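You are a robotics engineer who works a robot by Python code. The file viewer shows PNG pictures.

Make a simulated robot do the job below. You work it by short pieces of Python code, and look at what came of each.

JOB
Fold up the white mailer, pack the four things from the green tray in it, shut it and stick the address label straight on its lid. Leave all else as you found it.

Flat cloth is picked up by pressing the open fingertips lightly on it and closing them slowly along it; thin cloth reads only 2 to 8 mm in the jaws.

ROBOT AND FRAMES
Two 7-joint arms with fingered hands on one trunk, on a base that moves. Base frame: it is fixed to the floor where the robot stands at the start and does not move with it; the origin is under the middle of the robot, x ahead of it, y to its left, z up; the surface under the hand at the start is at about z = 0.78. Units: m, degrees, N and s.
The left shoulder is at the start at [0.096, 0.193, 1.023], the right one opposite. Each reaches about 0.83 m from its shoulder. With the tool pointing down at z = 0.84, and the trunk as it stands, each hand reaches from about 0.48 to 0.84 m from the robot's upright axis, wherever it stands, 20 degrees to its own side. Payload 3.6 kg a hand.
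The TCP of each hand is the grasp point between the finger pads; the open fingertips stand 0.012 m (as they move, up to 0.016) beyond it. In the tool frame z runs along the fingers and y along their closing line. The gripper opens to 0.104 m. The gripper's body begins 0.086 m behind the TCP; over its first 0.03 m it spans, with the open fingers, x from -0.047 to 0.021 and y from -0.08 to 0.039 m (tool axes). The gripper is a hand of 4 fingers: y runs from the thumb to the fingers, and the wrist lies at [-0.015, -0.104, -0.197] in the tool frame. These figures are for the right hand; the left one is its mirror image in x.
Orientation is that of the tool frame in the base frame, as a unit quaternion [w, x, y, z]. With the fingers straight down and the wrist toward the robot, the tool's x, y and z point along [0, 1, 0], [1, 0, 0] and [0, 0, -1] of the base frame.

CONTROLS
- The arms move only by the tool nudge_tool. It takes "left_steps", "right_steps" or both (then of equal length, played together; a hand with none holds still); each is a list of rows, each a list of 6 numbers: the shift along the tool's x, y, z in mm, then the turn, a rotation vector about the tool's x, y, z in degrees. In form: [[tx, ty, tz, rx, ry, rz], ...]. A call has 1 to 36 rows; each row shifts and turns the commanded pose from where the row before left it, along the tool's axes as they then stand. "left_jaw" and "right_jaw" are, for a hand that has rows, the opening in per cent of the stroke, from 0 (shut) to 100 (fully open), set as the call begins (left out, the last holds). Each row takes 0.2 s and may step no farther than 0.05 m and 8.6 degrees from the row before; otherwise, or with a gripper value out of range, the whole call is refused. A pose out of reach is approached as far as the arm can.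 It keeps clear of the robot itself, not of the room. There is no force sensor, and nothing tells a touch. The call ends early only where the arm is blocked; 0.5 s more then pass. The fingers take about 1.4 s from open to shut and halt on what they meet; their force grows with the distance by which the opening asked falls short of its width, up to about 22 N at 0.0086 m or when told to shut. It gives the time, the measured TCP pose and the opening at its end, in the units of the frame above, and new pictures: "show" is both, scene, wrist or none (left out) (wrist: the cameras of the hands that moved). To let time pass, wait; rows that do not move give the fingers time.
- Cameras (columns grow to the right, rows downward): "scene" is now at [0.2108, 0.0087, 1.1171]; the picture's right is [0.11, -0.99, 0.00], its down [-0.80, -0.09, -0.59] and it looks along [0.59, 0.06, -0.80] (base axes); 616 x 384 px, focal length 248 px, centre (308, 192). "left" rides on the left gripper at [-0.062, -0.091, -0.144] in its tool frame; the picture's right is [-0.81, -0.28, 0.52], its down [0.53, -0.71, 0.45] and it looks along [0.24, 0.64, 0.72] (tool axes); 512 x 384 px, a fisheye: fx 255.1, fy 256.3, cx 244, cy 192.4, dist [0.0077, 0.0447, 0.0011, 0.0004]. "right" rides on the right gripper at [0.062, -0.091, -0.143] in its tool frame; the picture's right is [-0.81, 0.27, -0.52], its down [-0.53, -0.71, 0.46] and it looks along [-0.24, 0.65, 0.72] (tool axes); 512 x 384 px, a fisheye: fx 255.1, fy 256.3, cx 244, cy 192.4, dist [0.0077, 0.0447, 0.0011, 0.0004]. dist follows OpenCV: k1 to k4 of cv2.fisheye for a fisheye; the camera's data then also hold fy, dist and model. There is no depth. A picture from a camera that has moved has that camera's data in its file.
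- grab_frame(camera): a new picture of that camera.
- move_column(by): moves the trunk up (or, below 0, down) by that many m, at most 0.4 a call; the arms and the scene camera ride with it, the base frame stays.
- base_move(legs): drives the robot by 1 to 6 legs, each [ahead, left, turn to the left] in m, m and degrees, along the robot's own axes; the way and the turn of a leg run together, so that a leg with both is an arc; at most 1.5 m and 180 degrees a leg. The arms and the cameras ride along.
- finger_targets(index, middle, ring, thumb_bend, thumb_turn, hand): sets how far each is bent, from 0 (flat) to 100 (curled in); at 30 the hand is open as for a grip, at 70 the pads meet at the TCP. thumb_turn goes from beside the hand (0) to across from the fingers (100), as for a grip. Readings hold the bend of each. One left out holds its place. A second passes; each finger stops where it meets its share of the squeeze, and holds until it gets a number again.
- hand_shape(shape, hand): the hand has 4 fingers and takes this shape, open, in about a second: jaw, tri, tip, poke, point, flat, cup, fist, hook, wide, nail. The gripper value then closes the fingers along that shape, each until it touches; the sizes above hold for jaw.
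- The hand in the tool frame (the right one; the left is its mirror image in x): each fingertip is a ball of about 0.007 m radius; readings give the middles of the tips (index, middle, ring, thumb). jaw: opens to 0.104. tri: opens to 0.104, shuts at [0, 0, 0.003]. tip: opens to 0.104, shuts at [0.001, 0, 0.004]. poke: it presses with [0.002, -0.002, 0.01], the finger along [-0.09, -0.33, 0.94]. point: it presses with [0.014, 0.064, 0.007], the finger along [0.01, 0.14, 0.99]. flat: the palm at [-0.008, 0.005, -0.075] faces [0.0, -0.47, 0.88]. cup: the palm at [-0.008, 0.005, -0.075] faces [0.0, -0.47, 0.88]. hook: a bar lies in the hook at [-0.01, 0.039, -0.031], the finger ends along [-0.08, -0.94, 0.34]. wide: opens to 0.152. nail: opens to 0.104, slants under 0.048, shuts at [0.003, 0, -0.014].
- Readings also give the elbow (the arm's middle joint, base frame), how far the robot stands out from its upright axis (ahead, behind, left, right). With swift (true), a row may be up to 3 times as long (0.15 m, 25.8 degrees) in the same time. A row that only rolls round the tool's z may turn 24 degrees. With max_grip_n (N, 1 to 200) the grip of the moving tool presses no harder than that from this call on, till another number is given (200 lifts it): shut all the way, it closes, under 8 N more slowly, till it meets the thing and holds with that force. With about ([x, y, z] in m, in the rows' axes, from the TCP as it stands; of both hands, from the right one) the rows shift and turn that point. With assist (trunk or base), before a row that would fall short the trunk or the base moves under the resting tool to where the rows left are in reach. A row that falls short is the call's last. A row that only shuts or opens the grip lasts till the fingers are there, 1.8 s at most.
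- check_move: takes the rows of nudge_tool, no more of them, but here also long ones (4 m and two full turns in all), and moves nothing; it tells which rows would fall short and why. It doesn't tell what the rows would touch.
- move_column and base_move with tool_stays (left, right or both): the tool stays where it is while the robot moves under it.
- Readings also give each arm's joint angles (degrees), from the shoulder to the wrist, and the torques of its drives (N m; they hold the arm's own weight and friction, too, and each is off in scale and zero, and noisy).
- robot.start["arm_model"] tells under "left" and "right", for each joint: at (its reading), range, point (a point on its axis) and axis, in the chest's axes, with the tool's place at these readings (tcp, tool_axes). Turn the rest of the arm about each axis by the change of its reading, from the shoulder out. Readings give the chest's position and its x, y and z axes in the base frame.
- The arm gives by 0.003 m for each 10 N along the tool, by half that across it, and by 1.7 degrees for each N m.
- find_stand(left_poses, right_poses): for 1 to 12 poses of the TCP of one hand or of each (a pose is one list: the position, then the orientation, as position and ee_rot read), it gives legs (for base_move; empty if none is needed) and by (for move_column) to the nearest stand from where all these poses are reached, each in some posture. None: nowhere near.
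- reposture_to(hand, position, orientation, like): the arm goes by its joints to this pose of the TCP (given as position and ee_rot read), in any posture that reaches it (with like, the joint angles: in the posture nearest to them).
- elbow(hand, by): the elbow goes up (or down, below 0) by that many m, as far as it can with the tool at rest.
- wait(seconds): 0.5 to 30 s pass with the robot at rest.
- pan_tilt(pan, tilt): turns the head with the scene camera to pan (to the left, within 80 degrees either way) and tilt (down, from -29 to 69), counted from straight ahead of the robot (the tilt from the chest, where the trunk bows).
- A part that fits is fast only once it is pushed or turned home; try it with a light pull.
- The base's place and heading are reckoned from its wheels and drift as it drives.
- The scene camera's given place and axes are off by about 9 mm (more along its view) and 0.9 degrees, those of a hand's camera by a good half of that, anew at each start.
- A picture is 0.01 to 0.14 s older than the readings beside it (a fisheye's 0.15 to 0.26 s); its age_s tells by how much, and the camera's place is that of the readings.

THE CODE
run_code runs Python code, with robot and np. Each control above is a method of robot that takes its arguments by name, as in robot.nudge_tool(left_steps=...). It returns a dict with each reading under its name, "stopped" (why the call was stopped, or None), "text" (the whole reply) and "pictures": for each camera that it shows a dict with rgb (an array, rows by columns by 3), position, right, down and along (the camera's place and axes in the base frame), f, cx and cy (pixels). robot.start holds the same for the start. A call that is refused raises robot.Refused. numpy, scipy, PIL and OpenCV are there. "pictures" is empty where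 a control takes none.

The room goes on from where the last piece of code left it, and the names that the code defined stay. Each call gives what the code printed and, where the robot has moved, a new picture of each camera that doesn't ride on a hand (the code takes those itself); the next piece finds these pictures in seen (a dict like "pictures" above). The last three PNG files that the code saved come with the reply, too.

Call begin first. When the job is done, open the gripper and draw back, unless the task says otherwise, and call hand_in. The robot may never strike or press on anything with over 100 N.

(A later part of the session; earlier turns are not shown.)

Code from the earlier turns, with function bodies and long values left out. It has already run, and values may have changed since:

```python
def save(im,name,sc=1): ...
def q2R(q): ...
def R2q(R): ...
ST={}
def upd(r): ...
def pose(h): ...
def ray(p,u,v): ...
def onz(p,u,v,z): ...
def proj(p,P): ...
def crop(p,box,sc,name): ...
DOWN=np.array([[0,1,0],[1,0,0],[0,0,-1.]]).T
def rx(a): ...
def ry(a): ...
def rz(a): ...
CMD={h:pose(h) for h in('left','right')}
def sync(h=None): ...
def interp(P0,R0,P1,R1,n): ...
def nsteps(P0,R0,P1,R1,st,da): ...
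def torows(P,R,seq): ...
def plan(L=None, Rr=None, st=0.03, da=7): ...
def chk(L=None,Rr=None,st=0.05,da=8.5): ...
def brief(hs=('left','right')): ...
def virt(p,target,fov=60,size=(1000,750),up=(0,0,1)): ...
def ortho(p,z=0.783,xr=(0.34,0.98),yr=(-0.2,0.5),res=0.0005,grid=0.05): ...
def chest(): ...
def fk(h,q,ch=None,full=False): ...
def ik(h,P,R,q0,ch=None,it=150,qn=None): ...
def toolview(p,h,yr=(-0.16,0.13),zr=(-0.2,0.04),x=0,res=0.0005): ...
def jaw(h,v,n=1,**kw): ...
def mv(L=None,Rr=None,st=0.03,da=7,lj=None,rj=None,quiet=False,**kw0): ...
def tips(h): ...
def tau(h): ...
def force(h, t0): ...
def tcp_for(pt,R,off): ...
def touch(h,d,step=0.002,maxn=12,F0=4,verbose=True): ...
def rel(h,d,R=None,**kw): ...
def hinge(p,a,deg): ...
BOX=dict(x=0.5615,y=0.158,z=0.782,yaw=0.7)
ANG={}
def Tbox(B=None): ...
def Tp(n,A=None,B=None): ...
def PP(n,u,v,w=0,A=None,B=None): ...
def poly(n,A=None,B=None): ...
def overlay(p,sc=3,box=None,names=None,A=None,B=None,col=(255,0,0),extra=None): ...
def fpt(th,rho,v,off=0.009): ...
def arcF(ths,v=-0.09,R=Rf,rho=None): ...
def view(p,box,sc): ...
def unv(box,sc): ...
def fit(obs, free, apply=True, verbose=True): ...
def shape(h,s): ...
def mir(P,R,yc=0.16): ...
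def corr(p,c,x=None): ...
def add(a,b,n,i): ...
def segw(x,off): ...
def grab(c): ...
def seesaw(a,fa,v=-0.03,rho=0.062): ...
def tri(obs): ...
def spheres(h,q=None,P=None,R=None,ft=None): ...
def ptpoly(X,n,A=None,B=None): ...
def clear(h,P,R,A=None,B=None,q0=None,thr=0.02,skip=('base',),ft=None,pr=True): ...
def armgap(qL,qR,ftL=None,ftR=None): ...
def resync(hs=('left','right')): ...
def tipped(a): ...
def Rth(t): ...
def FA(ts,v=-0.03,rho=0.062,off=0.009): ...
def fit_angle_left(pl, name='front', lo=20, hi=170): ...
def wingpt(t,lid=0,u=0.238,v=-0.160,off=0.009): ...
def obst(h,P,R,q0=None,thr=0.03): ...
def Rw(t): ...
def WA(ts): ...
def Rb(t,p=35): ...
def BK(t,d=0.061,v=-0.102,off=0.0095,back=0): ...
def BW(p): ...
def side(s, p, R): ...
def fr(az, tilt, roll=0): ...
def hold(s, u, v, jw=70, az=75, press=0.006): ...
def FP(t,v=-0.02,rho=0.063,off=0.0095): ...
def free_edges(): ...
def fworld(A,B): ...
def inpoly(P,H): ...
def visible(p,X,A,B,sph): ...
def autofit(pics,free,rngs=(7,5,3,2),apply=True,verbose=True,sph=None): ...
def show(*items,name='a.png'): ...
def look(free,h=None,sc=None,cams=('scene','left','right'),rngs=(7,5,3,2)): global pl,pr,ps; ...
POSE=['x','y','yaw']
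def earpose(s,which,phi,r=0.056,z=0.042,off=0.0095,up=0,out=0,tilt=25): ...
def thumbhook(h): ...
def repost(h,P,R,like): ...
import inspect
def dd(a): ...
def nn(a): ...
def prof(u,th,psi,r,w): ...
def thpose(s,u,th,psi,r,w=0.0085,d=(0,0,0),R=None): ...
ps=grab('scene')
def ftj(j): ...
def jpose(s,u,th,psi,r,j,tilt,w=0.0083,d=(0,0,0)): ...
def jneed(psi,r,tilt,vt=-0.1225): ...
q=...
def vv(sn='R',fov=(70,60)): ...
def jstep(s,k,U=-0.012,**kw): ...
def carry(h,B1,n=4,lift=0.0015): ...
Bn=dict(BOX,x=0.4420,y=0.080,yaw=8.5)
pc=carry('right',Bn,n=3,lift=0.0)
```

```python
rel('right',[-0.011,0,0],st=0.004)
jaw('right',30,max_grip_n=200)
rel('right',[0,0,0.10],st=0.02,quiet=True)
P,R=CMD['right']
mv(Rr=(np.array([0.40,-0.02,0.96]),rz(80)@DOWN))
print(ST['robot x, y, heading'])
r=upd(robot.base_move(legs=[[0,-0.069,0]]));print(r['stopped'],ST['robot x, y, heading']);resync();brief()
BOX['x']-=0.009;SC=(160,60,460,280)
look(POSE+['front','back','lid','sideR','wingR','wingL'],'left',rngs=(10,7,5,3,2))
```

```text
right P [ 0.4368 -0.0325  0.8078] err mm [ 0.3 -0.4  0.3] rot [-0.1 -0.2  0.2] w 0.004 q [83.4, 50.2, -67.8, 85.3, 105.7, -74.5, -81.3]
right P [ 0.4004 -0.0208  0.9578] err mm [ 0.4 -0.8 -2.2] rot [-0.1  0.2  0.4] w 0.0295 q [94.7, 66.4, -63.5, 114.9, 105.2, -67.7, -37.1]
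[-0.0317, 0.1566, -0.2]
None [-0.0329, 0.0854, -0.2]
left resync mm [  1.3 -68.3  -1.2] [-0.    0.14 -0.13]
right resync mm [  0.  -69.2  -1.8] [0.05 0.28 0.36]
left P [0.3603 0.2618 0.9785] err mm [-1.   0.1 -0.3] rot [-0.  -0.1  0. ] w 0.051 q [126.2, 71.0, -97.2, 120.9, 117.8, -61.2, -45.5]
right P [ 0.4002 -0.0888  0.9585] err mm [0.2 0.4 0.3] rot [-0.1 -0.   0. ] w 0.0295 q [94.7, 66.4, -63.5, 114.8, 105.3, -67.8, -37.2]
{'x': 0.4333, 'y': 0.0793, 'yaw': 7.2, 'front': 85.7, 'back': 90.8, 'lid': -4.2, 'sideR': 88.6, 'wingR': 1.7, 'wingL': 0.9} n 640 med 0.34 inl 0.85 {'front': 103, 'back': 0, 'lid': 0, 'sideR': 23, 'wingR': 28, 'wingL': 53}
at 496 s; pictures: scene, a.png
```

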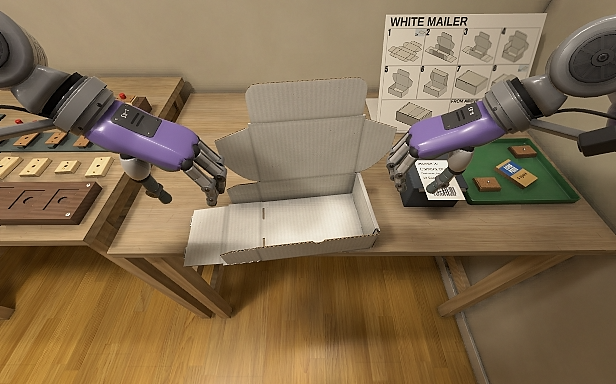

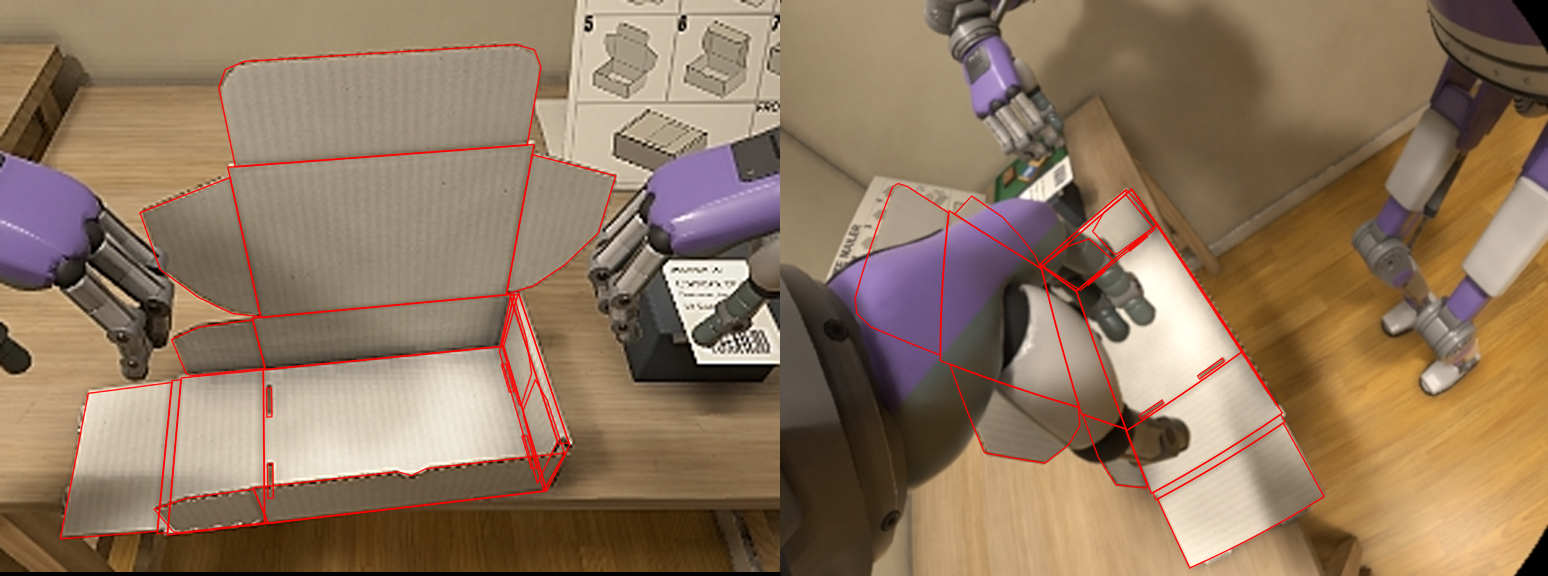

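```python
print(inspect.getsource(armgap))
for u in (100,180,420,500):
    col=ps['rgb'][235:275,u].astype(float).sum(1);k=np.argmin(np.diff(col));print(onz(ps,(u,235+k+0.5),0.78).round(3),end=' ')
print()
ftp=np.array([[-0.002,0.003,0.0035],[0.009,-0.004,-0.047],[0.024,-0.007,-0.054],[0,-0.03,-0.05]])
Ph,Rh=side(-1,[0,-0.04,0],rz(75)@DOWN);Ph[2]=0.7925
qh,_=clear('right',Ph,Rh,ft=ftj(70));print(obst('right',Ph,Rh,qh))
def eb(s): return [earpose(s,'b',0,r=0.053,off=0.02,up=0.06,out=0.05),earpose(s,'b',0,r=0.053,off=0.02,out=0.05),earpose(s,'b',0,r=0.053,off=0.02)]+[earpose(s,'b',p,r=0.053) for p in (0,20,40,60,80,100,118,133)]
q=None
for (P,R),ph in zip(eb(1),(0,0,0,0,20,40,60,80,100,118,133)):
    print(ph,P.round(3),end=' ');q,o=clear('left',P,R,dict(ANG,bearL=ph),q0=q,thr=0.012,ft=ftp);print('    ',obst('left',P,R,q),armgap(q,qh))
```

```text
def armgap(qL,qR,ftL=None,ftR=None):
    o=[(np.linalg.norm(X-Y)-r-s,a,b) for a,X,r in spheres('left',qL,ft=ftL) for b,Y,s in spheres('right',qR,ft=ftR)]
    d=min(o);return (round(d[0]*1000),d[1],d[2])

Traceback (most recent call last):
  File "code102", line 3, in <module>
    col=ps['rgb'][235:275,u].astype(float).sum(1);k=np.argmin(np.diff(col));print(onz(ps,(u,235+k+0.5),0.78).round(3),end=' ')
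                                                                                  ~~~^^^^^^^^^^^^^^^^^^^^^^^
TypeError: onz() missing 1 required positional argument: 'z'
at 496 s; pictures: none, as the robot has not moved
```

```python
def tedge(p,us=(130,160,420,500),r0=235,r1=275):
    for u in us:
        col=p['rgb'][r0:r1,u-3:u+4].astype(float).sum((1,2));k=np.argmin(np.diff(col));print(onz(p,u,r0+k+0.5,0.78).round(3),end=' ')
    print()
tedge(ps)
ftp=np.array([[-0.002,0.003,0.0035],[0.009,-0.004,-0.047],[0.024,-0.007,-0.054],[0,-0.03,-0.05]])
Ph,Rh=side(-1,[0,-0.04,0],rz(75)@DOWN);Ph[2]=0.7925
qh,_=clear('right',Ph,Rh,ft=ftj(70));print(obst('right',Ph,Rh,qh))
def eb(s): return [earpose(s,'b',0,r=0.053,off=0.02,up=0.06,out=0.05),earpose(s,'b',0,r=0.053,off=0.02,out=0.05),earpose(s,'b',0,r=0.053,off=0.02)]+[earpose(s,'b',p,r=0.053) for p in (0,20,40,60,80,100,118,133)]
q=None
for (P,R),ph in zip(eb(1),(0,0,0,0,20,40,60,80,100,118,133)):
    print(ph,P.round(3),end=' ');q,o=clear('left',P,R,dict(ANG,bearL=ph),q0=q,thr=0.012,ft=ftp);print('    ',obst('left',P,R,q),armgap(q,qh,ftp,ftj(70)))
```

```text
[0.36  0.459 0.78 ] [0.363 0.398 0.78 ] [ 0.367 -0.148  0.78 ] [ 0.37  -0.318  0.78 ] 
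right ik 0.0001 [ 84.  41. -76.  97.  84. -53. -35.] {'thumb-fearR': 12, 'thumb-inR': 9, 'thumb-bearR': 19, 'thumb-sideR': 16}
{'index-table': 0, 'middle-table': 0, 'ring-table': 5, 'thumb-table': 0}
0 [0.498 0.308 0.885] left ik 0.0000 [ 118.   72. -118.  108.   65.  -11.   74.] {}
     {} (215, 'index', 'middle')
0 [0.498 0.308 0.825] left ik 0.0001 [ 101.   69. -107.  102.   49.   -6.   85.] {}
     {'middle-table': 27, 'ring-table': 18} (208, 'index', 'middle')
0 [0.504 0.258 0.825] left ik 0.0001 [ 88.  64. -91. 104.  38. -16.  93.] {}
     {'middle-table': 27, 'ring-table': 18} (160, 'index', 'ring')
0 [0.494 0.257 0.825] left ik 0.0000 [ 86.  65. -89. 107.  35. -17.  95.] {'index-bearL': 3}
     {'middle-table': 27, 'ring-table': 18} (157, 'index', 'ring')
20 [0.475 0.254 0.825] left ik 0.0000 [ 82.  67. -86. 111.  30. -19.  98.] {'index-bearL': 3}
     {'middle-table': 27, 'ring-table': 19} (152, 'index', 'middle')
40 [0.459 0.246 0.825] left ik 0.0000 [ 79.  68. -83. 115.  25. -23. 101.] {'index-bearL': 2}
     {'middle-table': 28, 'ring-table': 19} (142, 'index', 'middle')
60 [0.446 0.232 0.825] left ik 0.0000 [ 76.  68. -81. 118.  21. -27. 104.] {'index-bearL': 2}
     {'middle-table': 28, 'ring-table': 19} (127, 'index', 'index')
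80 [0.438 0.215 0.825] left ik 0.0000 [ 67.  65. -75. 123.   5. -35. 115.] {'index-bearL': 1}
     {'ring-table': 22} (109, 'index', 'index')
100 [0.437 0.196 0.824] left ik 0.0000 [ 62.  60. -72. 126.  -7. -45. 120.] {'index-bearL': 1}
     {'ring-table': 24, 'thumb-table': 28} (91, 'index', 'index')
118 [0.442 0.179 0.824] left ik 0.0000 [ 59.  55. -72. 126. -15. -52. 121.] {'index-bearL': 0}
     {'ring-table': 27, 'thumb-table': 26} (75, 'index', 'index')
133 [0.449 0.167 0.824] left ik 0.0000 [ 58.  51. -72. 124. -20. -56. 122.] {'index-bearL': 0}
     {'ring-table': 28, 'thumb-table': 24} (64, 'index', 'index')
at 496 s; pictures: none, as the robot has not moved
```

```python
hold(-1,0.0,0.028,jw=95,az=78,press=0.008)
print(ST['right_fingertips'])
shape('left','poke');print(ST['left_fingertips']);ftp=np.array(ST['left_fingertips'])
EB=eb(1)
Pa=np.array([0.42,0.36,0.95])
wp=[(Pa,None),(EB[0][0]+[-0.02,0.03,0.03],EB[0][1])]+EB
r=chk(L=wp)
```

```text
right P [0.4371 0.0515 0.793 ] err mm [ 0.2 -0.1  6.5] rot [ 0.9 -0.5 -0.1] w 0.0962 q [84.0, 38.3, -75.2, 95.5, 85.6, -53.3, -38.9]
[[0.006, 0.0538, 0.0038], [-0.0106, 0.0541, 0.003], [-0.0281, 0.0569, 0.0002], [0.0001, -0.0572, 0.002]]
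[[-0.0024, 0.0019, 0.0042], [0.0087, -0.0031, -0.0448], [0.0257, -0.0058, -0.0518], [-0.0108, 0.0011, -0.0375]]
every row is in reach
left fingertips at the last pose, as now bent (base frame): [[0.453, 0.164, 0.823], [0.427, 0.197, 0.851], [0.42, 0.213, 0.846], [0.435, 0.179, 0.859]]
at 501 s; pictures: scene
```

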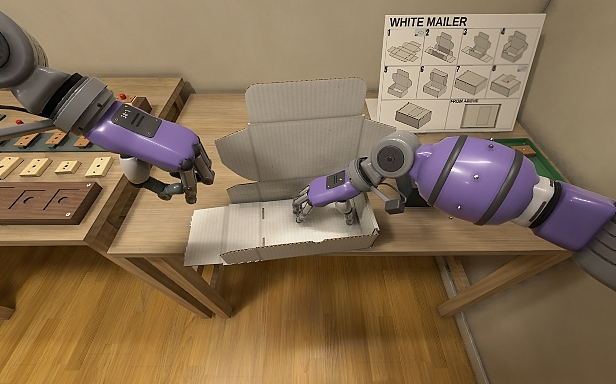

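```python
def sweep(h,wps,A=None,thr=0.015,st=0.03,da=12,ft=None):
    seq=plan(**{('L' if h=='left' else 'Rr'):wps},st=st,da=da)[h];q=None;o={};ob={};ag=(999,)
    oth='right' if h=='left' else 'left'
    for P,R in seq:
        q,c=clear(h,P,R,A,q0=q,thr=thr,pr=False,ft=ft)
        for k,v in c.items(): o['-'.join(k)]=min(o.get('-'.join(k),999),round(v*1000))
        for k,v in obst(h,P,R,q,thr=0.02).items(): ob[k]=min(ob.get(k,999),v)
        g=armgap(q,ST['right_joint angles'],ft,None) if h=='left' else armgap(ST['left_joint angles'],q,None,ft);ag=min(ag,g)
    print('sweep',o,ob,ag,q.round(0));return o,ob
o,ob=sweep('left',wp[:3])
if not o and not ob:
    mv(L=wp[:3])
look(POSE+['front','back','lid'],'left')
```

```text
sweep {} {} (195, 'index', 'ring') [ 118.   72. -117.  108.   67.  -11.   72.]
left P [0.499  0.3066 0.8848] err mm [ 1.1 -1.   0. ] rot [-0.2 -0.  -0. ] w 0.0 q [112.4, 72.2, -112.0, 106.8, 68.8, -11.3, 68.8]
{'x': 0.4334, 'y': 0.0797, 'yaw': 6.7, 'front': 85.9, 'back': 90.9, 'lid': -4.9} n 578 med 0.35 inl 0.82 {'front': 80, 'back': 0, 'lid': 0}
at 509 s; pictures: scene, a.png
```

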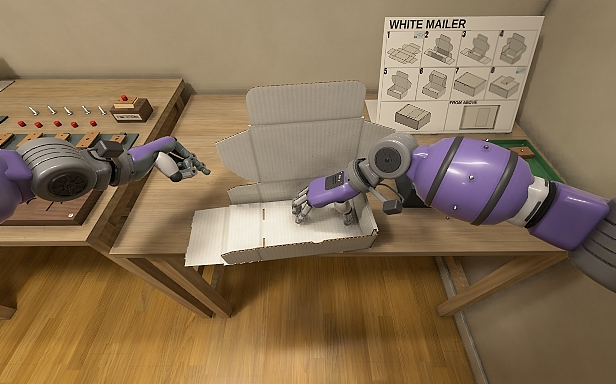

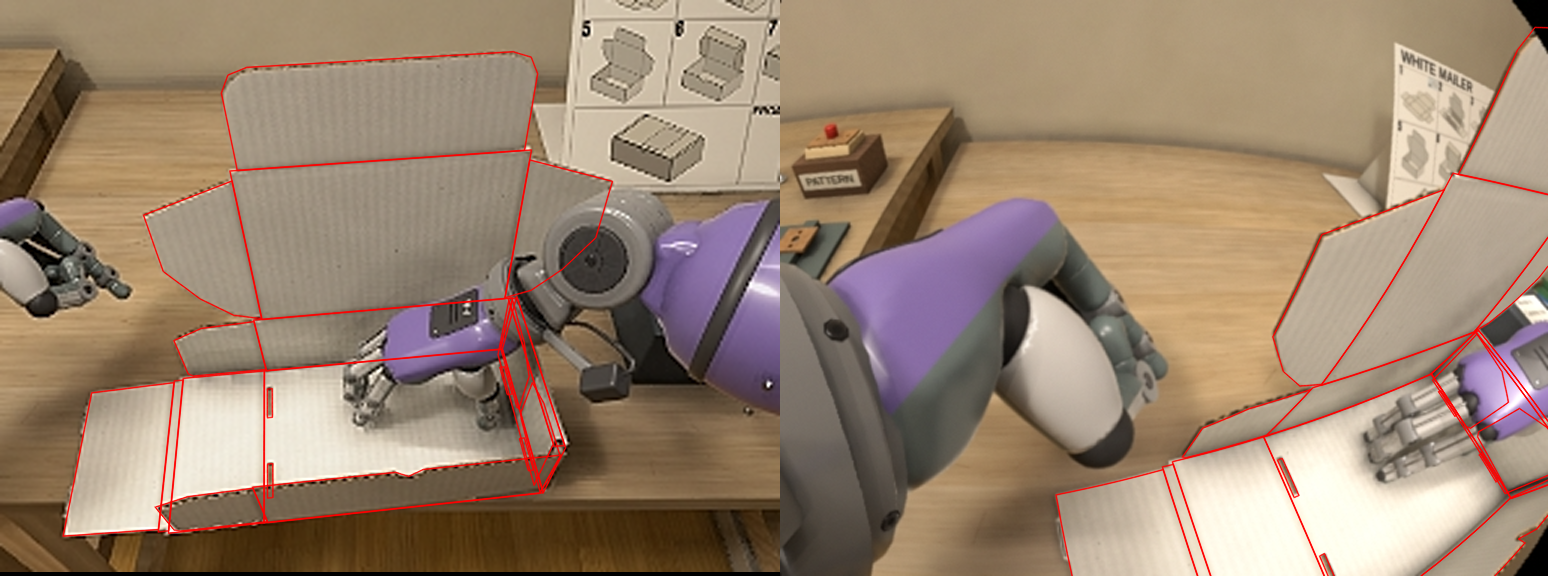

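```python
EB=eb(1)
mv(L=EB[1:3],st=0.015,quiet=True);mv(L=EB[3:7],st=0.008)
ANG['bearL']=55
look(POSE+['bearL','back','lid'],'left',rngs=(9,6,4,2))
```

```text
left P [0.448  0.2324 0.8234] err mm [ 0.7 -0.  -1.5] rot [-0.3 -0.3  0. ] w 0.0 q [69.0, 66.5, -74.1, 116.2, 24.3, -25.2, 98.3]
{'x': 0.4332, 'y': 0.0792, 'yaw': 7.1, 'bearL': 56.5, 'back': 90.4, 'lid': -3.1} n 460 med 0.49 inl 0.8 {'bearL': 44, 'back': 0, 'lid': 0}
at 519 s; pictures: scene, a.png
```

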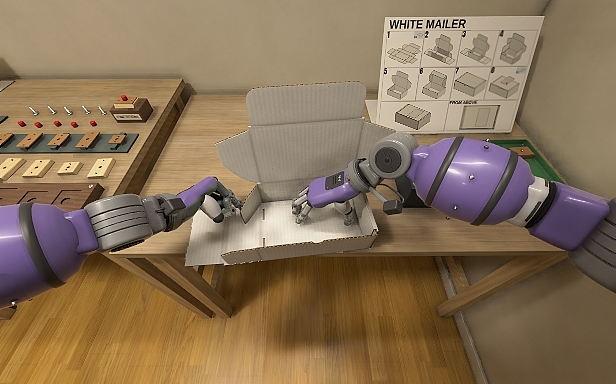

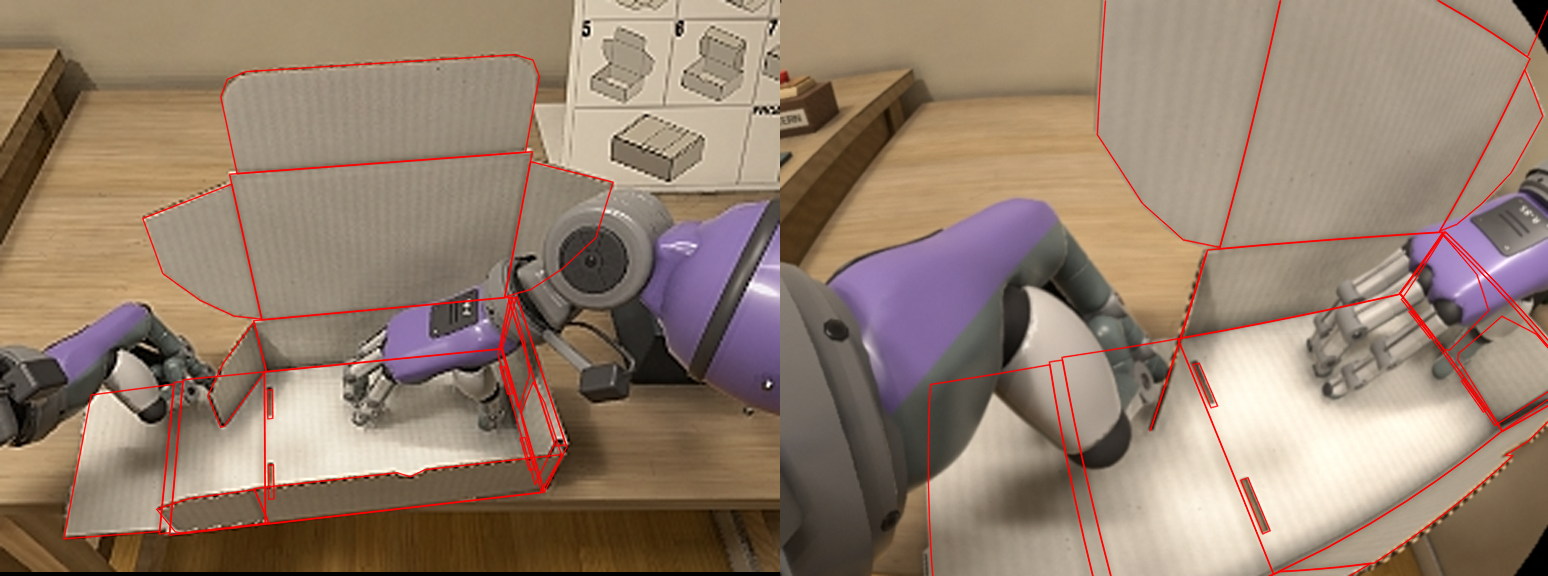

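```python
EB=eb(1)
mv(L=EB[7:],st=0.008)
ANG['bearL']=130
look(POSE+['bearL','back','lid'],'left',rngs=(9,6,4,2))
```

```text
left P [0.4476 0.1673 0.8237] err mm [-1.4  0.2 -0.4] rot [-0.   0.2  0.1] w 0.0 q [51.4, 49.7, -65.1, 123.4, -19.6, -53.6, 117.7]
{'x': 0.4335, 'y': 0.0791, 'yaw': 7.1, 'bearL': 132.1, 'back': 91.0, 'lid': -3.8} n 377 med 0.56 inl 0.75 {'bearL': 31, 'back': 0, 'lid': 0}
at 526 s; pictures: scene, a.png
```

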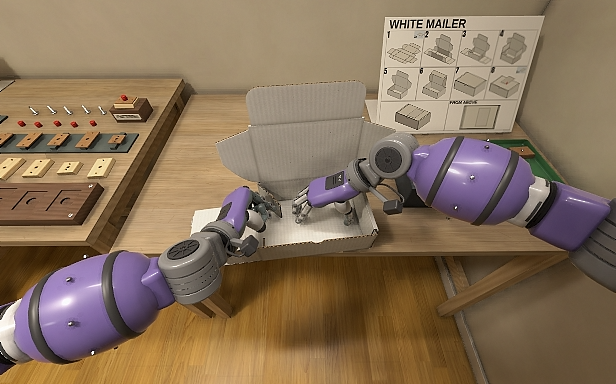

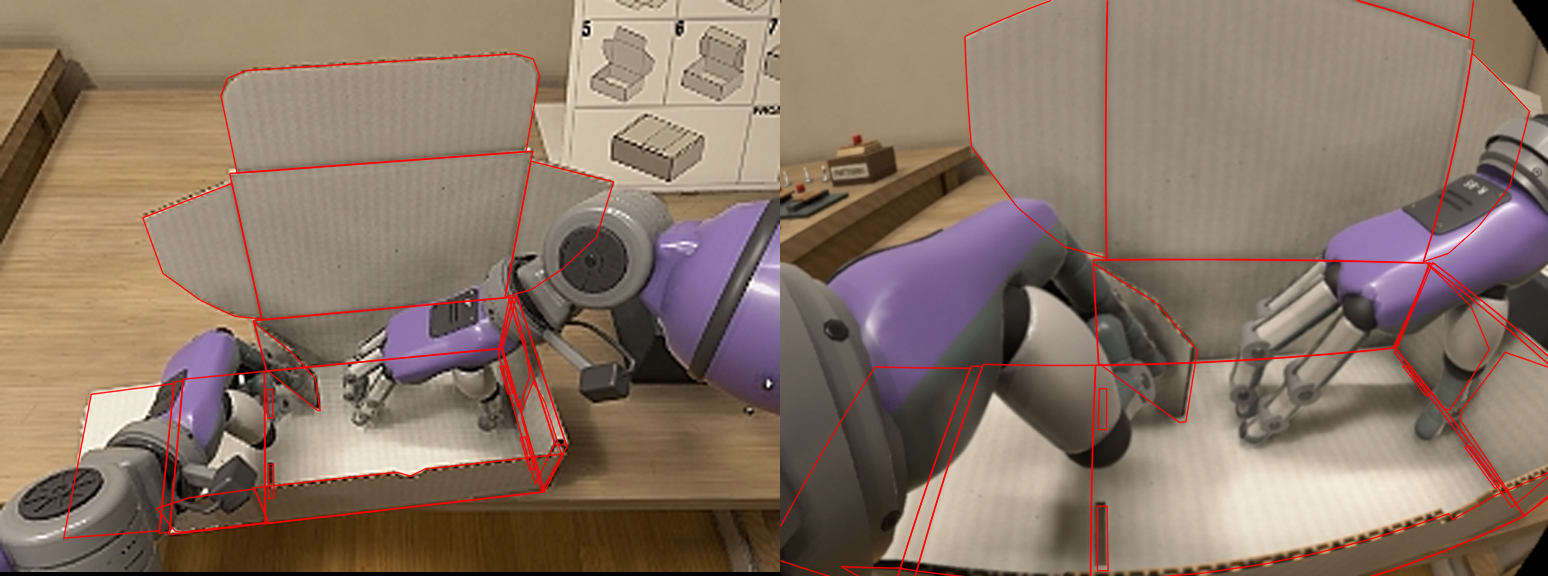

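```python
mv(L=[earpose(1,'b',p,r=0.053) for p in (115,98,80)]+[earpose(1,'b',70,r=0.053,off=0.015,out=0.02),earpose(1,'b',70,r=0.053,off=0.015,out=0.04,up=0.09)],st=0.02)
ANG['bearL']=89
look(POSE+['bearL','back','lid','front'],'left',rngs=(9,6,4,2))
def ef(s):
    return [earpose(s,'f',0,off=0.022,up=0.09),earpose(s,'f',0,off=0.02)]+[earpose(s,'f',p,z=np.interp(p,[0,80],[0.036,0.024]),tilt=np.interp(p,[0,80],[25,38]),r=0.058) for p in (0,20,40,60,80,100,120,138)]
EF=ef(1);q=None
for (P,R),ph in zip(EF,(0,0,0,20,40,60,80,100,120,138)):
    print(ph,P.round(3),end=' ');q,o=clear('left',P,R,dict(ANG,fearL=ph),q0=q,thr=0.012,ft=ftp);print('    ',obst('left',P,R,q),armgap(q,ST['right_joint angles'],ftp))
sweep('left',EF[:2]);r=chk(L=EF)
```

```text
left P [0.4369 0.2696 0.9153] err mm [-1.2  1.1  0.5] rot [ 0.  -0.2 -0.1] w 0.0 q [77.9, 79.8, -72.4, 128.1, 37.9, -28.7, 93.5]
{'x': 0.4337, 'y': 0.0793, 'yaw': 6.8, 'bearL': 99.3, 'back': 92.7, 'lid': -6.8, 'front': 85.9} n 578 med 0.44 inl 0.85 {'bearL': 47, 'back': 0, 'lid': 0, 'front': 103}
0 [0.312 0.238 0.915] left ik 0.0180 [ 54.  92. -74. 143. -71. -19. 116.] {}
     {} (176, 'index', 'index')
0 [0.314 0.238 0.825] left ik 0.0000 [ 48.  81. -79. 133. -78. -25. 112.] {}
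     {} (159, 'index', 'index')
0 [0.324 0.242 0.819] left ik 0.0000 [ 49.  80. -79. 131. -80. -23. 115.] {'index-fearL': 3}
     {} (154, 'index', 'index')
20 [0.345 0.244 0.816] left ik 0.0001 [ 52.  79. -76. 125. -95. -17. 136.] {'index-fearL': 3, 'middle-fearL': 11}
     {} (143, 'index', 'index')
40 [0.366 0.239 0.813] left ik 0.0000 [  60.   76.  -81.  119. -117.  -14.  163.] {'index-fearL': 2, 'middle-fearL': 9}
     {'index-table': 23} (128, 'index', 'index')
60 [0.383 0.228 0.81 ] left ik 0.0001 [  92.   71. -115.  114. -116.  -22.  171.] {'index-fearL': 2, 'middle-fearL': 8}
     {'index-table': 20} (110, 'index', 'index')
80 [0.396 0.212 0.806] left ik 0.0001 [ 109.   60. -138.  109. -108.  -35.  171.] {'index-fearL': 2, 'middle-fearL': 10}
     {'index-table': 17} (91, 'index', 'index')
100 [0.402 0.192 0.806] left ik 0.0002 [ 111.   56. -140.  108. -106.  -35.  171.] {'index-fearL': 2}
     {'index-table': 17} (70, 'index', 'index')
120 [0.4   0.172 0.806] left ik 0.0000 [ 111.   53. -139.  108. -105.  -35.  171.] {'index-fearL': 1, 'ring-bearL': 7, 'thumb-fearL': 12}
     {'index-table': 17} (53, 'index', 'index')
138 [0.393 0.155 0.806] left ik 0.0000 [ 109.   52. -137.  109. -103.  -33.  167.] {'index-fearL': 1, 'ring-bearL': 6, 'thumb-fearL': 4}
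     {'index-table': 17} (44, 'index', 'index')
sweep {'index-fearL': 14} {} (160, 'index', 'index') [ 39.  81. -70. 133. -78. -23. 112.]
left hand would fall short: row 7, 8, 9 (row 7: joint 4 at its end (1 is at the shoulder); short by 0.005 m and 2.0 degrees; another posture of the arm reaches the last pose; with assist the robot looks for a place from which the rows are in reach)
left fingertips at the last pose, as now bent (base frame): [[0.391, 0.151, 0.805], [0.387, 0.186, 0.842], [0.398, 0.201, 0.845], [0.375, 0.176, 0.837]]
at 534 s; pictures: scene, a.png
```

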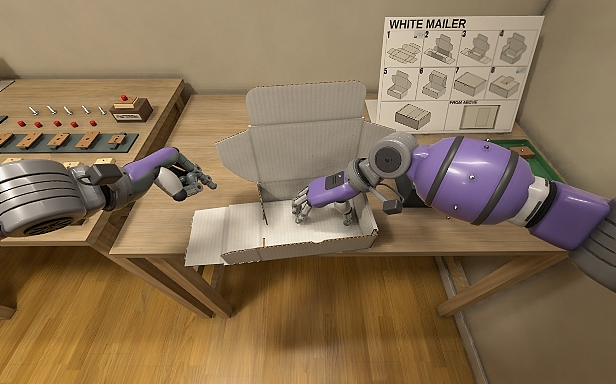

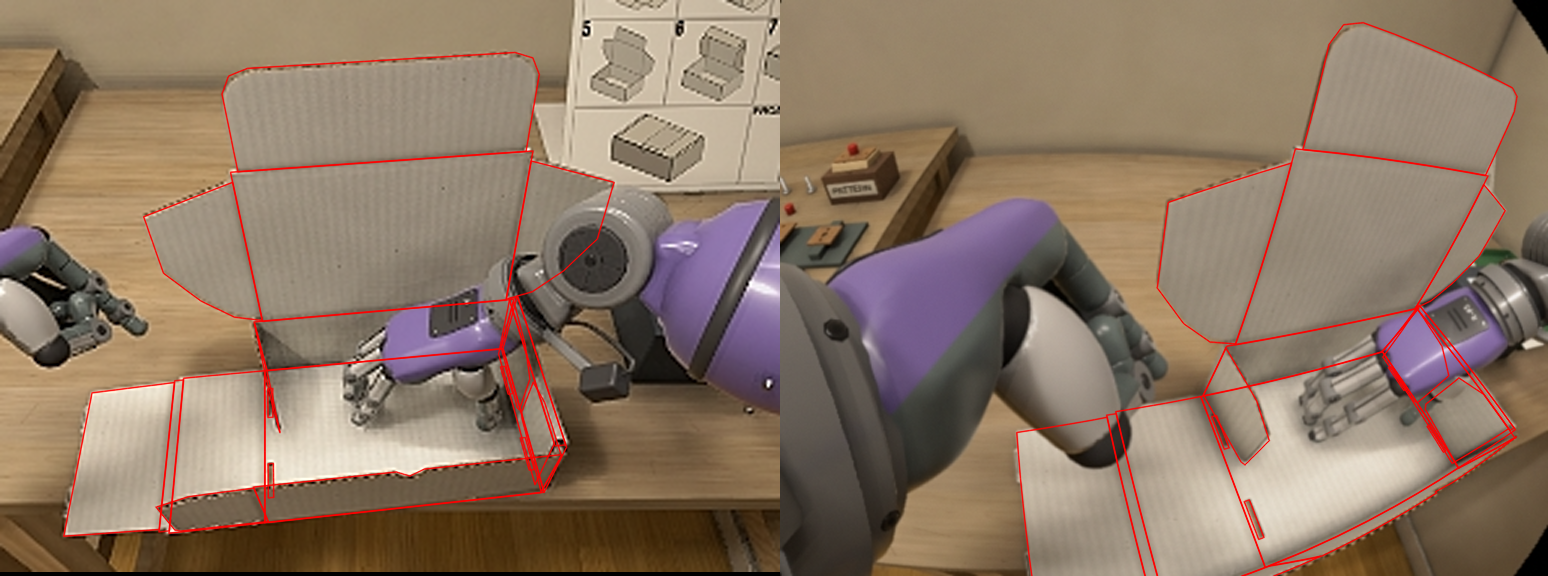

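```python
EF=ef(1);EF[0]=earpose(1,'f',0,off=0.022,up=0.0,out=0.06)
E0=earpose(1,'f',0,off=0.01,up=0.075,out=0.09)
q=np.array([50,80,-79,131,100,23,-65.])
for (P,R),ph in zip([E0]+EF,(0,0,0,0,20,40,60,80,100,120,138)):
    print(ph,P.round(3),end=' ');q,o=clear('left',P,R,dict(ANG,fearL=ph),q0=q,thr=0.012,ft=ftp);print('    ',obst('left',P,R,q))
print([j['range'] for j in robot.start['arm_model']['left']['joints']] if 'joints' in robot.start['arm_model']['left'] else robot.start['arm_model']['left'])
```

```text
0 [0.313 0.329 0.9  ] left ik 0.0000 [ 50. 105. -75. 135.  65.  26. -18.] {}
     {}
0 [0.304 0.298 0.825] left ik 0.0001 [ 49.  90. -82. 128.  75.  28. -38.] {}
     {}
0 [0.314 0.238 0.825] left ik 0.0000 [ 50.  81. -81. 133. 102.  25. -67.] {}
     {}
0 [0.324 0.242 0.819] left ik 0.0000 [ 50.  80. -81. 131. 100.  24. -65.] {'index-fearL': 3}
     {}
20 [0.345 0.244 0.816] left ik 0.0001 [ 53.  79. -78. 125.  85.  17. -44.] {'index-fearL': 3, 'middle-fearL': 11}
     {}
40 [0.366 0.239 0.813] left ik 0.0000 [ 61.  76. -82. 119.  64.  15. -18.] {'index-fearL': 2, 'middle-fearL': 9}
     {'index-table': 23}
60 [0.383 0.228 0.81 ] left ik 0.0000 [ 72.  72. -91. 114.  49.  16.   3.] {'index-fearL': 2, 'middle-fearL': 8}
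     {'index-table': 20}
80 [0.396 0.212 0.806] left ik 0.0001 [ 77.  68. -96. 109.  43.  20.  11.] {'index-fearL': 2, 'middle-fearL': 10}
     {'index-table': 17}
100 [0.402 0.192 0.806] left ik 0.0000 [ 79.  65. -98. 108.  41.  19.  13.] {'index-fearL': 2}
     {'index-table': 17}
120 [0.4   0.172 0.806] left ik 0.0000 [ 81.  62. -99. 108.  40.  18.  14.] {'index-fearL': 1, 'ring-bearL': 7, 'thumb-fearL': 12}
     {'index-table': 17}
138 [0.393 0.155 0.806] left ik 0.0000 [ 79.  61. -97. 109.  41.  16.  12.] {'index-fearL': 1, 'ring-bearL': 6, 'thumb-fearL': 4}
     {'index-table': 17}
{'at': [128.83, 40.72, -45.8, 108.26, 69.54, -115.17, 52.74], 'range': [[-66.0, 170.0], [-23.0, 147.0], [-147.0, 147.0], [2.0, 144.0], [-164.0, 164.0], [-115.0, 115.0], [-172.0, 172.0]], 'point': [[0.02, 0.1246, 0.0], [0.02, 0.1926, 0.0], [0.0753, 0.2537, 0.0445], [0.2021, 0.3803, 0.1727], [0.1943, 0.327, 0.2529], [0.1445, 0.1859, 0.3793], [0.1973, 0.1859, 0.3639]], 'axis': [[0.0, -1.0, 0.0], [-0.6271, 0.0, 0.779], [-0.5904, -0.6524, -0.4753], [0.8038, -0.5284, -0.2732], [0.2542, 0.7204, -0.6453], [-0.2228, -0.6056, -0.7639], [-0.9599, -0.0004, 0.2804]], 'slides': [False, False, False, False, False, False, False], 'tcp': [0.3462, 0.171, 0.2836], 'tool_axes': [[-0.0005, 1.0, -0.0001], [0.8016, 0.0004, 0.5979], [0.5979, 0.0002, -0.8016]]}
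at 534 s; pictures: none, as the robot has not moved
```

```python
def jsweep(h,q1,n=12,thr=0.02,ft=None):
    q0=np.array(ST[h+'_joint angles']);o={};ob={}
    for t in np.linspace(0,1,n):
        q=q0+(np.array(q1)-q0)*t;P,R=fk(h,q)[:2]
        _,c=clear(h,P,R,q0=q,thr=thr,pr=False,ft=ft)
        for k,v in c.items(): o['-'.join(k)]=min(o.get('-'.join(k),999),round(v*1000))
        for k,v in obst(h,P,R,q).items(): ob[k]=min(ob.get(k,999),v)
    print('jsweep',o,ob);return o,ob
q1,_=ik('left',E0[0],E0[1],[50,105,-75,135,65,26,-18])
o,ob=jsweep('left',q1)
if not o and not ob:
    repost('left',E0[0],E0[1],q1)
    sweep('left',EF[:2]);r=chk(L=EF)
```

```text
jsweep {} {}
left P [0.3136 0.3286 0.9005] err mm [ 0.8 -0.2  0.4] rot [-0.1 -0.3 -0.2] w 0.0 q [49.1, 104.9, -73.8, 135.0, 64.8, 26.8, -18.1]
sweep {'index-fearL': 15} {} (160, 'index', 'index') [ 49.  81. -80. 133. 102.  25. -68.]
every row is in reach
left fingertips at the last pose, as now bent (base frame): [[0.392, 0.151, 0.805], [0.387, 0.187, 0.842], [0.398, 0.201, 0.845], [0.376, 0.177, 0.837]]
at 539 s; pictures: scene
```

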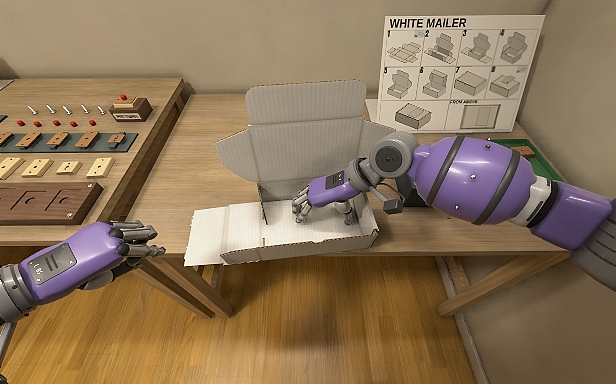

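```python
mv(L=EF[:2],st=0.02,quiet=True);mv(L=EF[2:6],st=0.008)
ANG['fearL']=56
look(POSE+['fearL','front','bearL'],'left',rngs=(9,6,4,2))
```

```text
left P [0.3829 0.2284 0.8099] err mm [-0.2  0.4  0.2] rot [0.2 0.2 0.3] w 0.0 q [70.7, 72.2, -89.6, 114.4, 48.9, 15.4, 2.8]
{'x': 0.4343, 'y': 0.079, 'yaw': 6.8, 'fearL': 54.1, 'front': 89.4, 'bearL': 99.2} n 449 med 0.49 inl 0.82 {'fearL': 24, 'front': 96, 'bearL': 30}
at 547 s; pictures: scene, a.png
```

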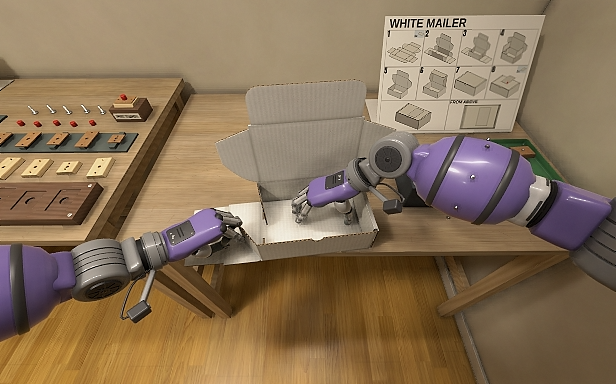

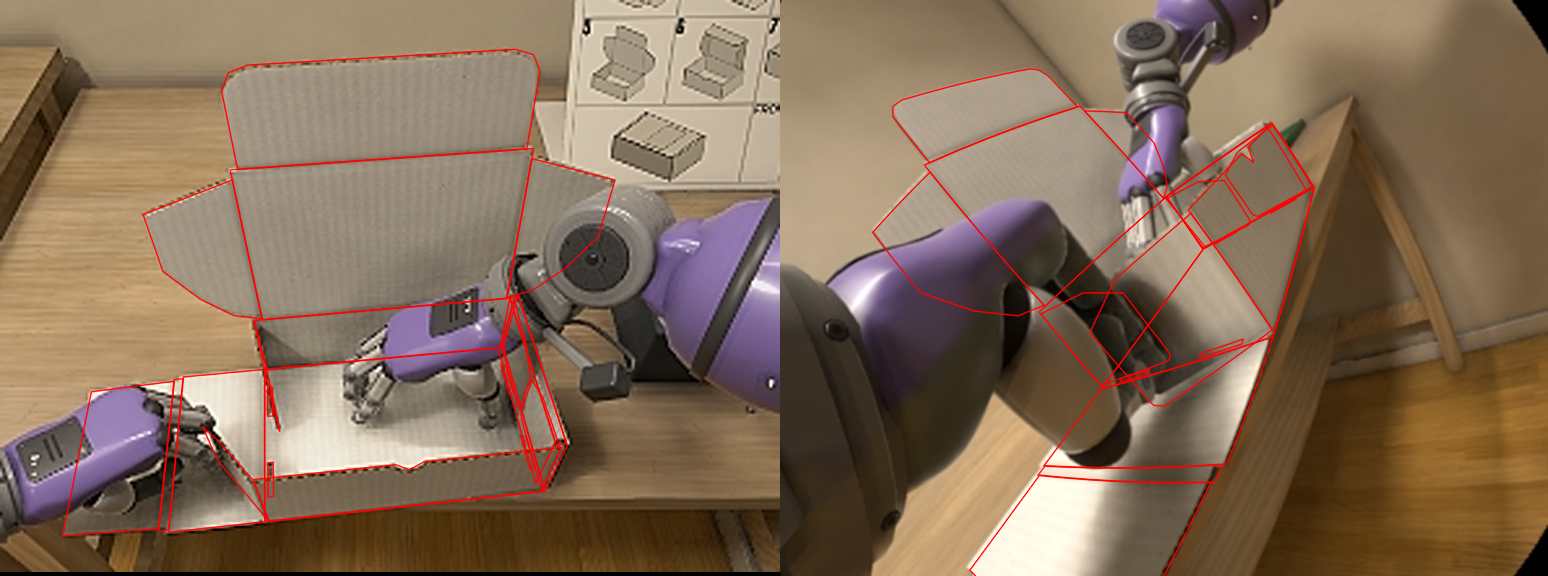

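```python
EF=ef(1);EF[-1]=earpose(1,'f',135,z=0.024,tilt=38,r=0.058)
mv(L=EF[6:],st=0.008)
ANG['fearL']=128;ANG['front']=85
look(POSE+['fearL','front','bearL'],'right',rngs=(9,6,4,2))
```

```text
left P [0.3948 0.1584 0.8085] err mm [-0.6  1.3  2.1] rot [ 0.  -0.1 -0.1] w 0.0 q [79.5, 61.2, -96.7, 109.4, 38.8, 15.4, 14.6]
{'x': 0.4337, 'y': 0.0789, 'yaw': 6.9, 'fearL': 132.4, 'front': 86.0, 'bearL': 100.1} n 382 med 0.43 inl 0.84 {'fearL': 32, 'front': 101, 'bearL': 16}
at 554 s; pictures: scene, a.png
```

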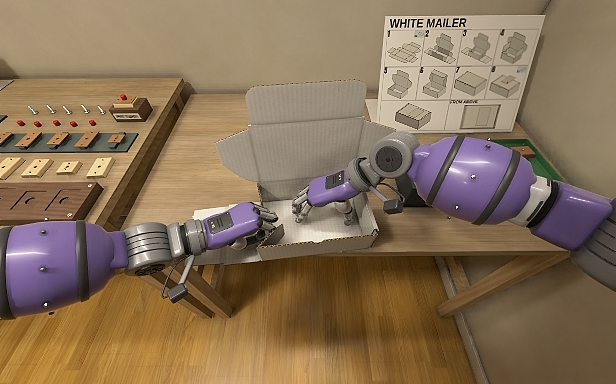

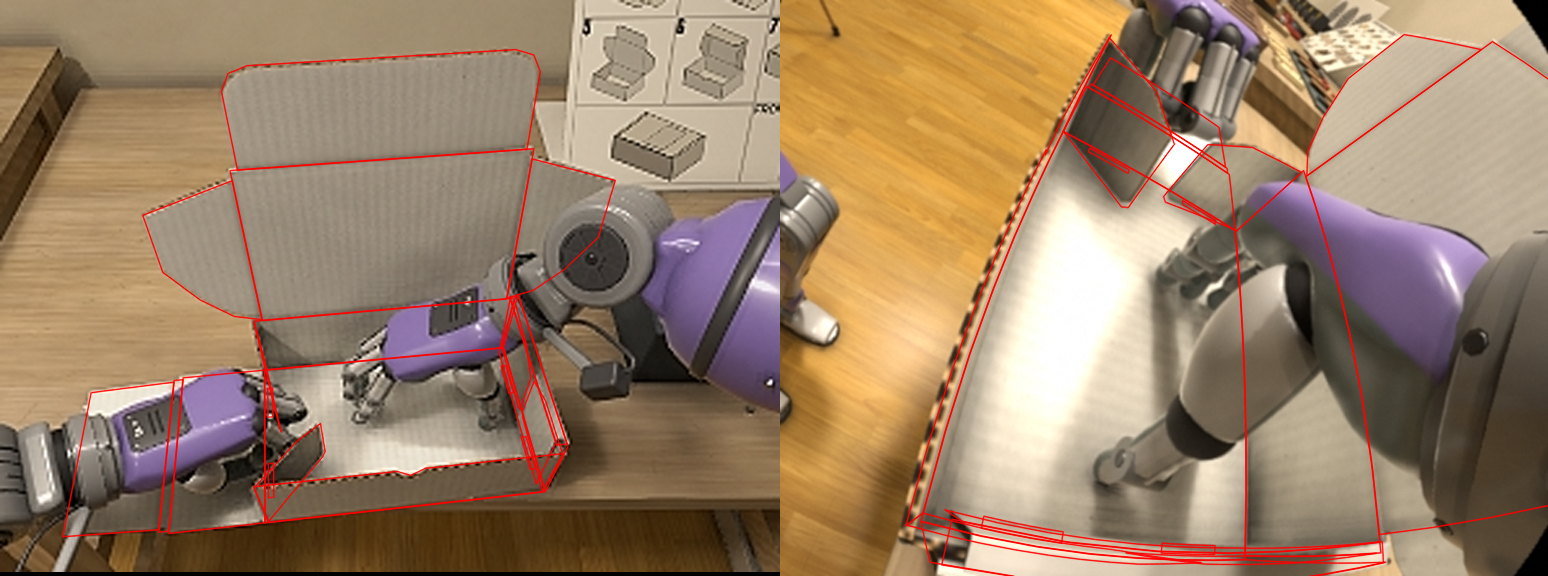

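```python
mv(L=[earpose(1,'f',p,z=0.024,tilt=38,r=0.058) for p in (118,100,82)]+[earpose(1,'f',75,z=0.03,tilt=35,r=0.058,out=0.03),earpose(1,'f',75,z=0.03,tilt=35,r=0.058,out=0.07,up=0.10)],st=0.02)
ANG['fearL']=92
rel('right',[0,0,0.03],quiet=True);jaw('right',50)
P,R=side(-1,[0,-0.056,0],rz(75)@DOWN);P[2]=0.7945
clear('right',P,R)
mv(Rr=(P+[0,0,0.012],R),quiet=True);mv(Rr=(P-[0,0,0.0075],R),st=0.005)
look(POSE+['fearL','front','bearL','back','lid','wingL'],'right',rngs=(9,6,4,2))
```

```text
left P [0.3849 0.2834 0.9131] err mm [ 1.  -1.6  0.5] rot [-0.1  0.1 -0.2] w 0.0 q [103.9, 87.4, -108.5, 120.7, 5.2, 19.7, 59.0]
right ik 0.0000 [ 83.  42. -75.  97.  86. -53. -38.] {'thumb0-fearR': 19, 'thumb0-sideR': 18, 'thumb0-topR': 11, 'thumb0-inR': 11, 'thumb-fearR': 4, 'thumb-bearR': 11, 'thumb-sideR': 8, 'thumb-topR': 14, 'thumb-inR': 1}
right P [0.4428 0.0259 0.7952] err mm [2.3 2.6 8.2] rot [-0.1 -0.2  0.1] w 0.0524 q [82.5, 41.3, -74.0, 95.8, 85.3, -53.2, -38.4]
{'x': 0.4349, 'y': 0.0794, 'yaw': 7.1, 'fearL': 99.4, 'front': 84.4, 'bearL': 98.9, 'back': 93.7, 'lid': -7.6, 'wingL': 2.0} n 492 med 0.5 inl 0.85 {'fearL': 44, 'front': 100, 'bearL': 39, 'back': 0, 'lid': 0, 'wingL': 29}
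at 564 s; pictures: scene, a.png
```

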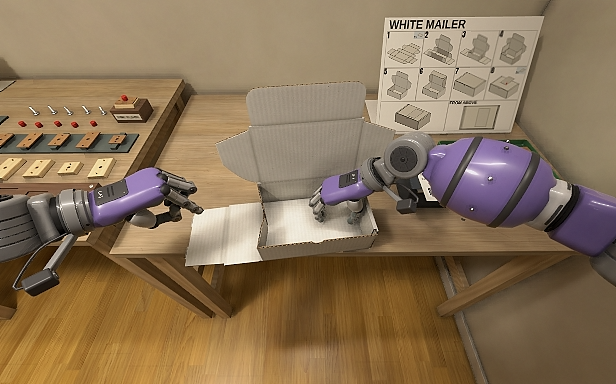

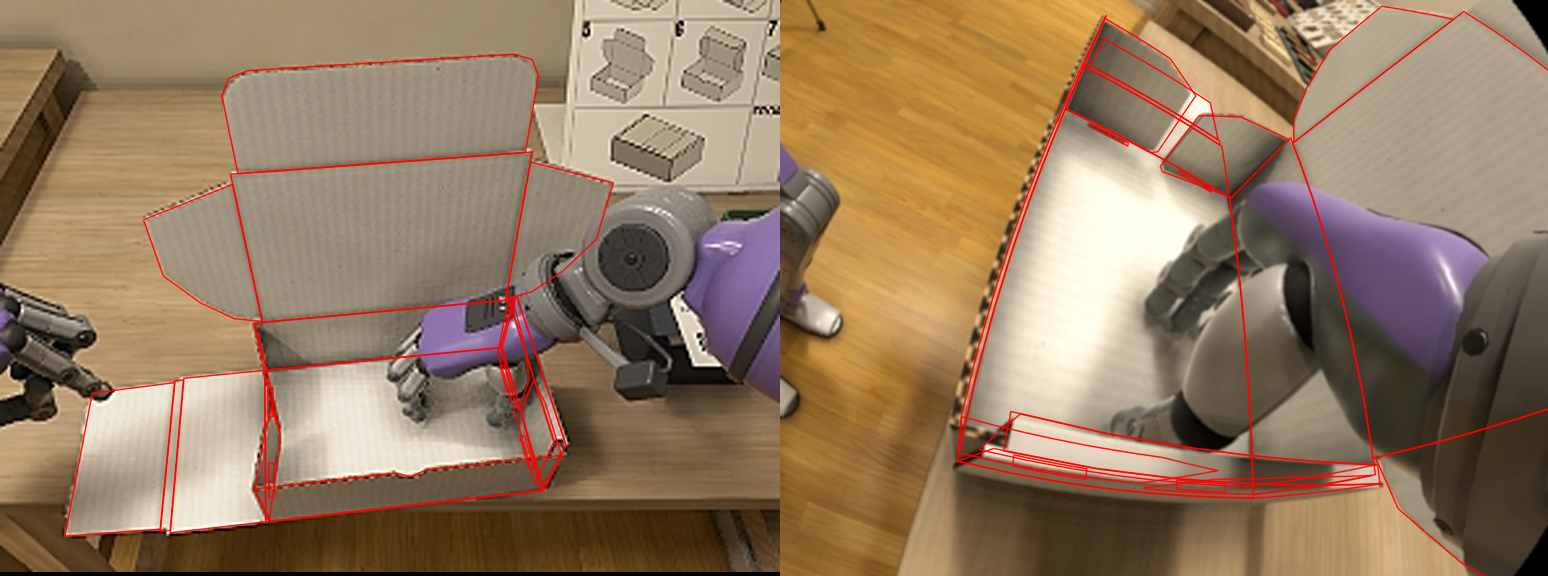

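```python
shape('left','jaw');jaw('left',60)
def eo(v,h): # finger centres at (u=0,v,h), left hand
    R=rz(90)@DOWN
    return side(1,np.array([-0.011,-v,h])-R@np.array([0,0.007+0.052*.6,0.004]),R)
P,R=eo(0.075,0.14)
q1,e=ik('left',P,R,[80,60,-58,110,105,-58,-50]);print(q1.round(0),e)
o,ob=jsweep('left',q1)
for v,h in((0.075,0.14),(0.075,0.035),(0.12,0.035)): q,_=clear('left',*eo(v,h),q0=q1,thr=0.012);print(armgap(q,ST['right_joint angles']))
```

```text
[ 89.  53. -64. 113.  93. -67. -30.] 7.108057527571436e-05
jsweep {'index-wingL': -8, 'middle-wingL': -2, 'ring-wingL': -6, 'palm-wingL': -5, 'index-lid': 1, 'middle-lid': -2, 'palm-lid': 9, 'palm-tuck': 15, 'ring-lid': -2} {}
left ik 0.0001 [ 89.  53. -64. 113.  93. -67. -30.] {}
(91, 'middle', 'palm')
left ik 0.0000 [ 79.  50. -68. 106.  86. -57. -38.] {}
(66, 'middle', 'index')
left ik 0.0000 [ 77.  57. -67. 106.  92. -57. -45.] {'index-fearL': 7, 'middle-fearL': 9, 'middle-bearL': 5, 'ring-bearL': 4}
(111, 'middle', 'index')
at 566 s; pictures: scene
```

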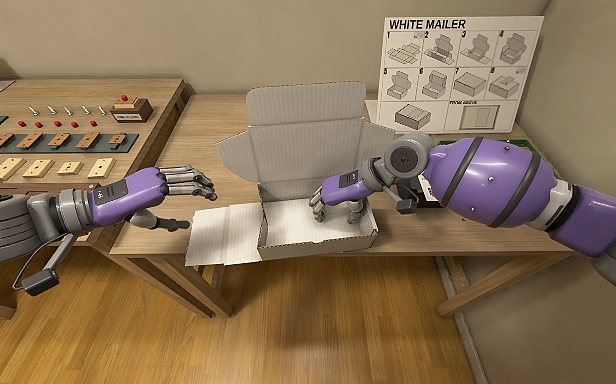

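```python
Pm=np.array([0.31,0.37,0.94]);Rm=side(1,[0,0,0],rz(90)@ry(-10)@DOWN)[1]
q1,e=ik('left',Pm,Rm,[65,85,-48,114,126,-59,-70]);print(q1.round(0),e)
o,ob=jsweep('left',q1)
if not o and not ob:
    repost('left',Pm,Rm,q1)
    w=[eo(0.075,0.14),eo(0.075,0.04)]
    o,ob=sweep('left',w);r=chk(L=w)
```

```text
[ 62.  97. -49. 118. 136. -57. -80.] 6.169424456889079e-07
jsweep {} {}
left P [0.3091 0.3685 0.939 ] err mm [-0.9 -1.5 -1. ] rot [-0.2  0.  -0.2] w 0.0618 q [66.7, 95.8, -54.1, 118.0, 135.5, -57.0, -79.9]
sweep {} {} (67, 'middle', 'index') [ 74.  49. -61. 106.  84. -61. -39.]
every row is in reach
left fingertips at the last pose, as now bent (base frame): [[0.409, 0.152, 0.821], [0.426, 0.154, 0.821], [0.442, 0.155, 0.825], [0.405, 0.229, 0.822]]
at 570 s; pictures: scene
```

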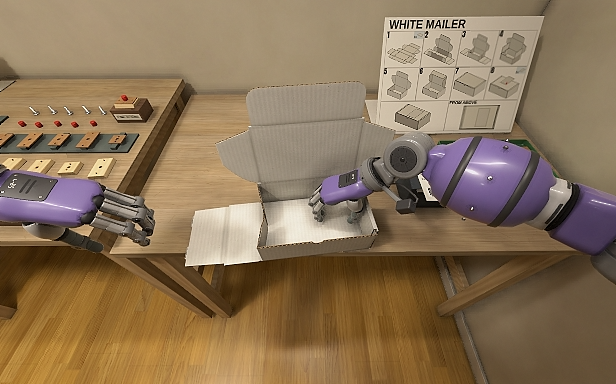

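```python
mv(L=w,st=0.025,quiet=True)
mv(L=eo(0.118,0.04),st=0.008)
ANG.update(fearL=76,bearL=76);look(['fearL','bearL'],rngs=(9,6,4,2))
mv(L=eo(0.08,0.04),st=0.015,quiet=True)
ANG.update(fearL=94,bearL=94)
look(POSE+['fearL','bearL','front'],'right',rngs=(9,6,4,2))
```

```text
left P [0.4043 0.2332 0.8271] err mm [-0.4  0.2  1.6] rot [ 0.1 -0.1 -0.1] w 0.0619 q [72.4, 55.0, -61.3, 105.3, 90.2, -59.1, -46.3]
{'fearL': 76.1, 'bearL': 76.8} n 397 med 0.5 inl 0.73 {'fearL': 30, 'bearL': 10}
{'x': 0.4339, 'y': 0.0796, 'yaw': 7.3, 'fearL': 87.4, 'bearL': 88.0, 'front': 85.0} n 393 med 0.46 inl 0.8 {'fearL': 32, 'bearL': 17, 'front': 101}
at 576 s; pictures: scene, a.png
```

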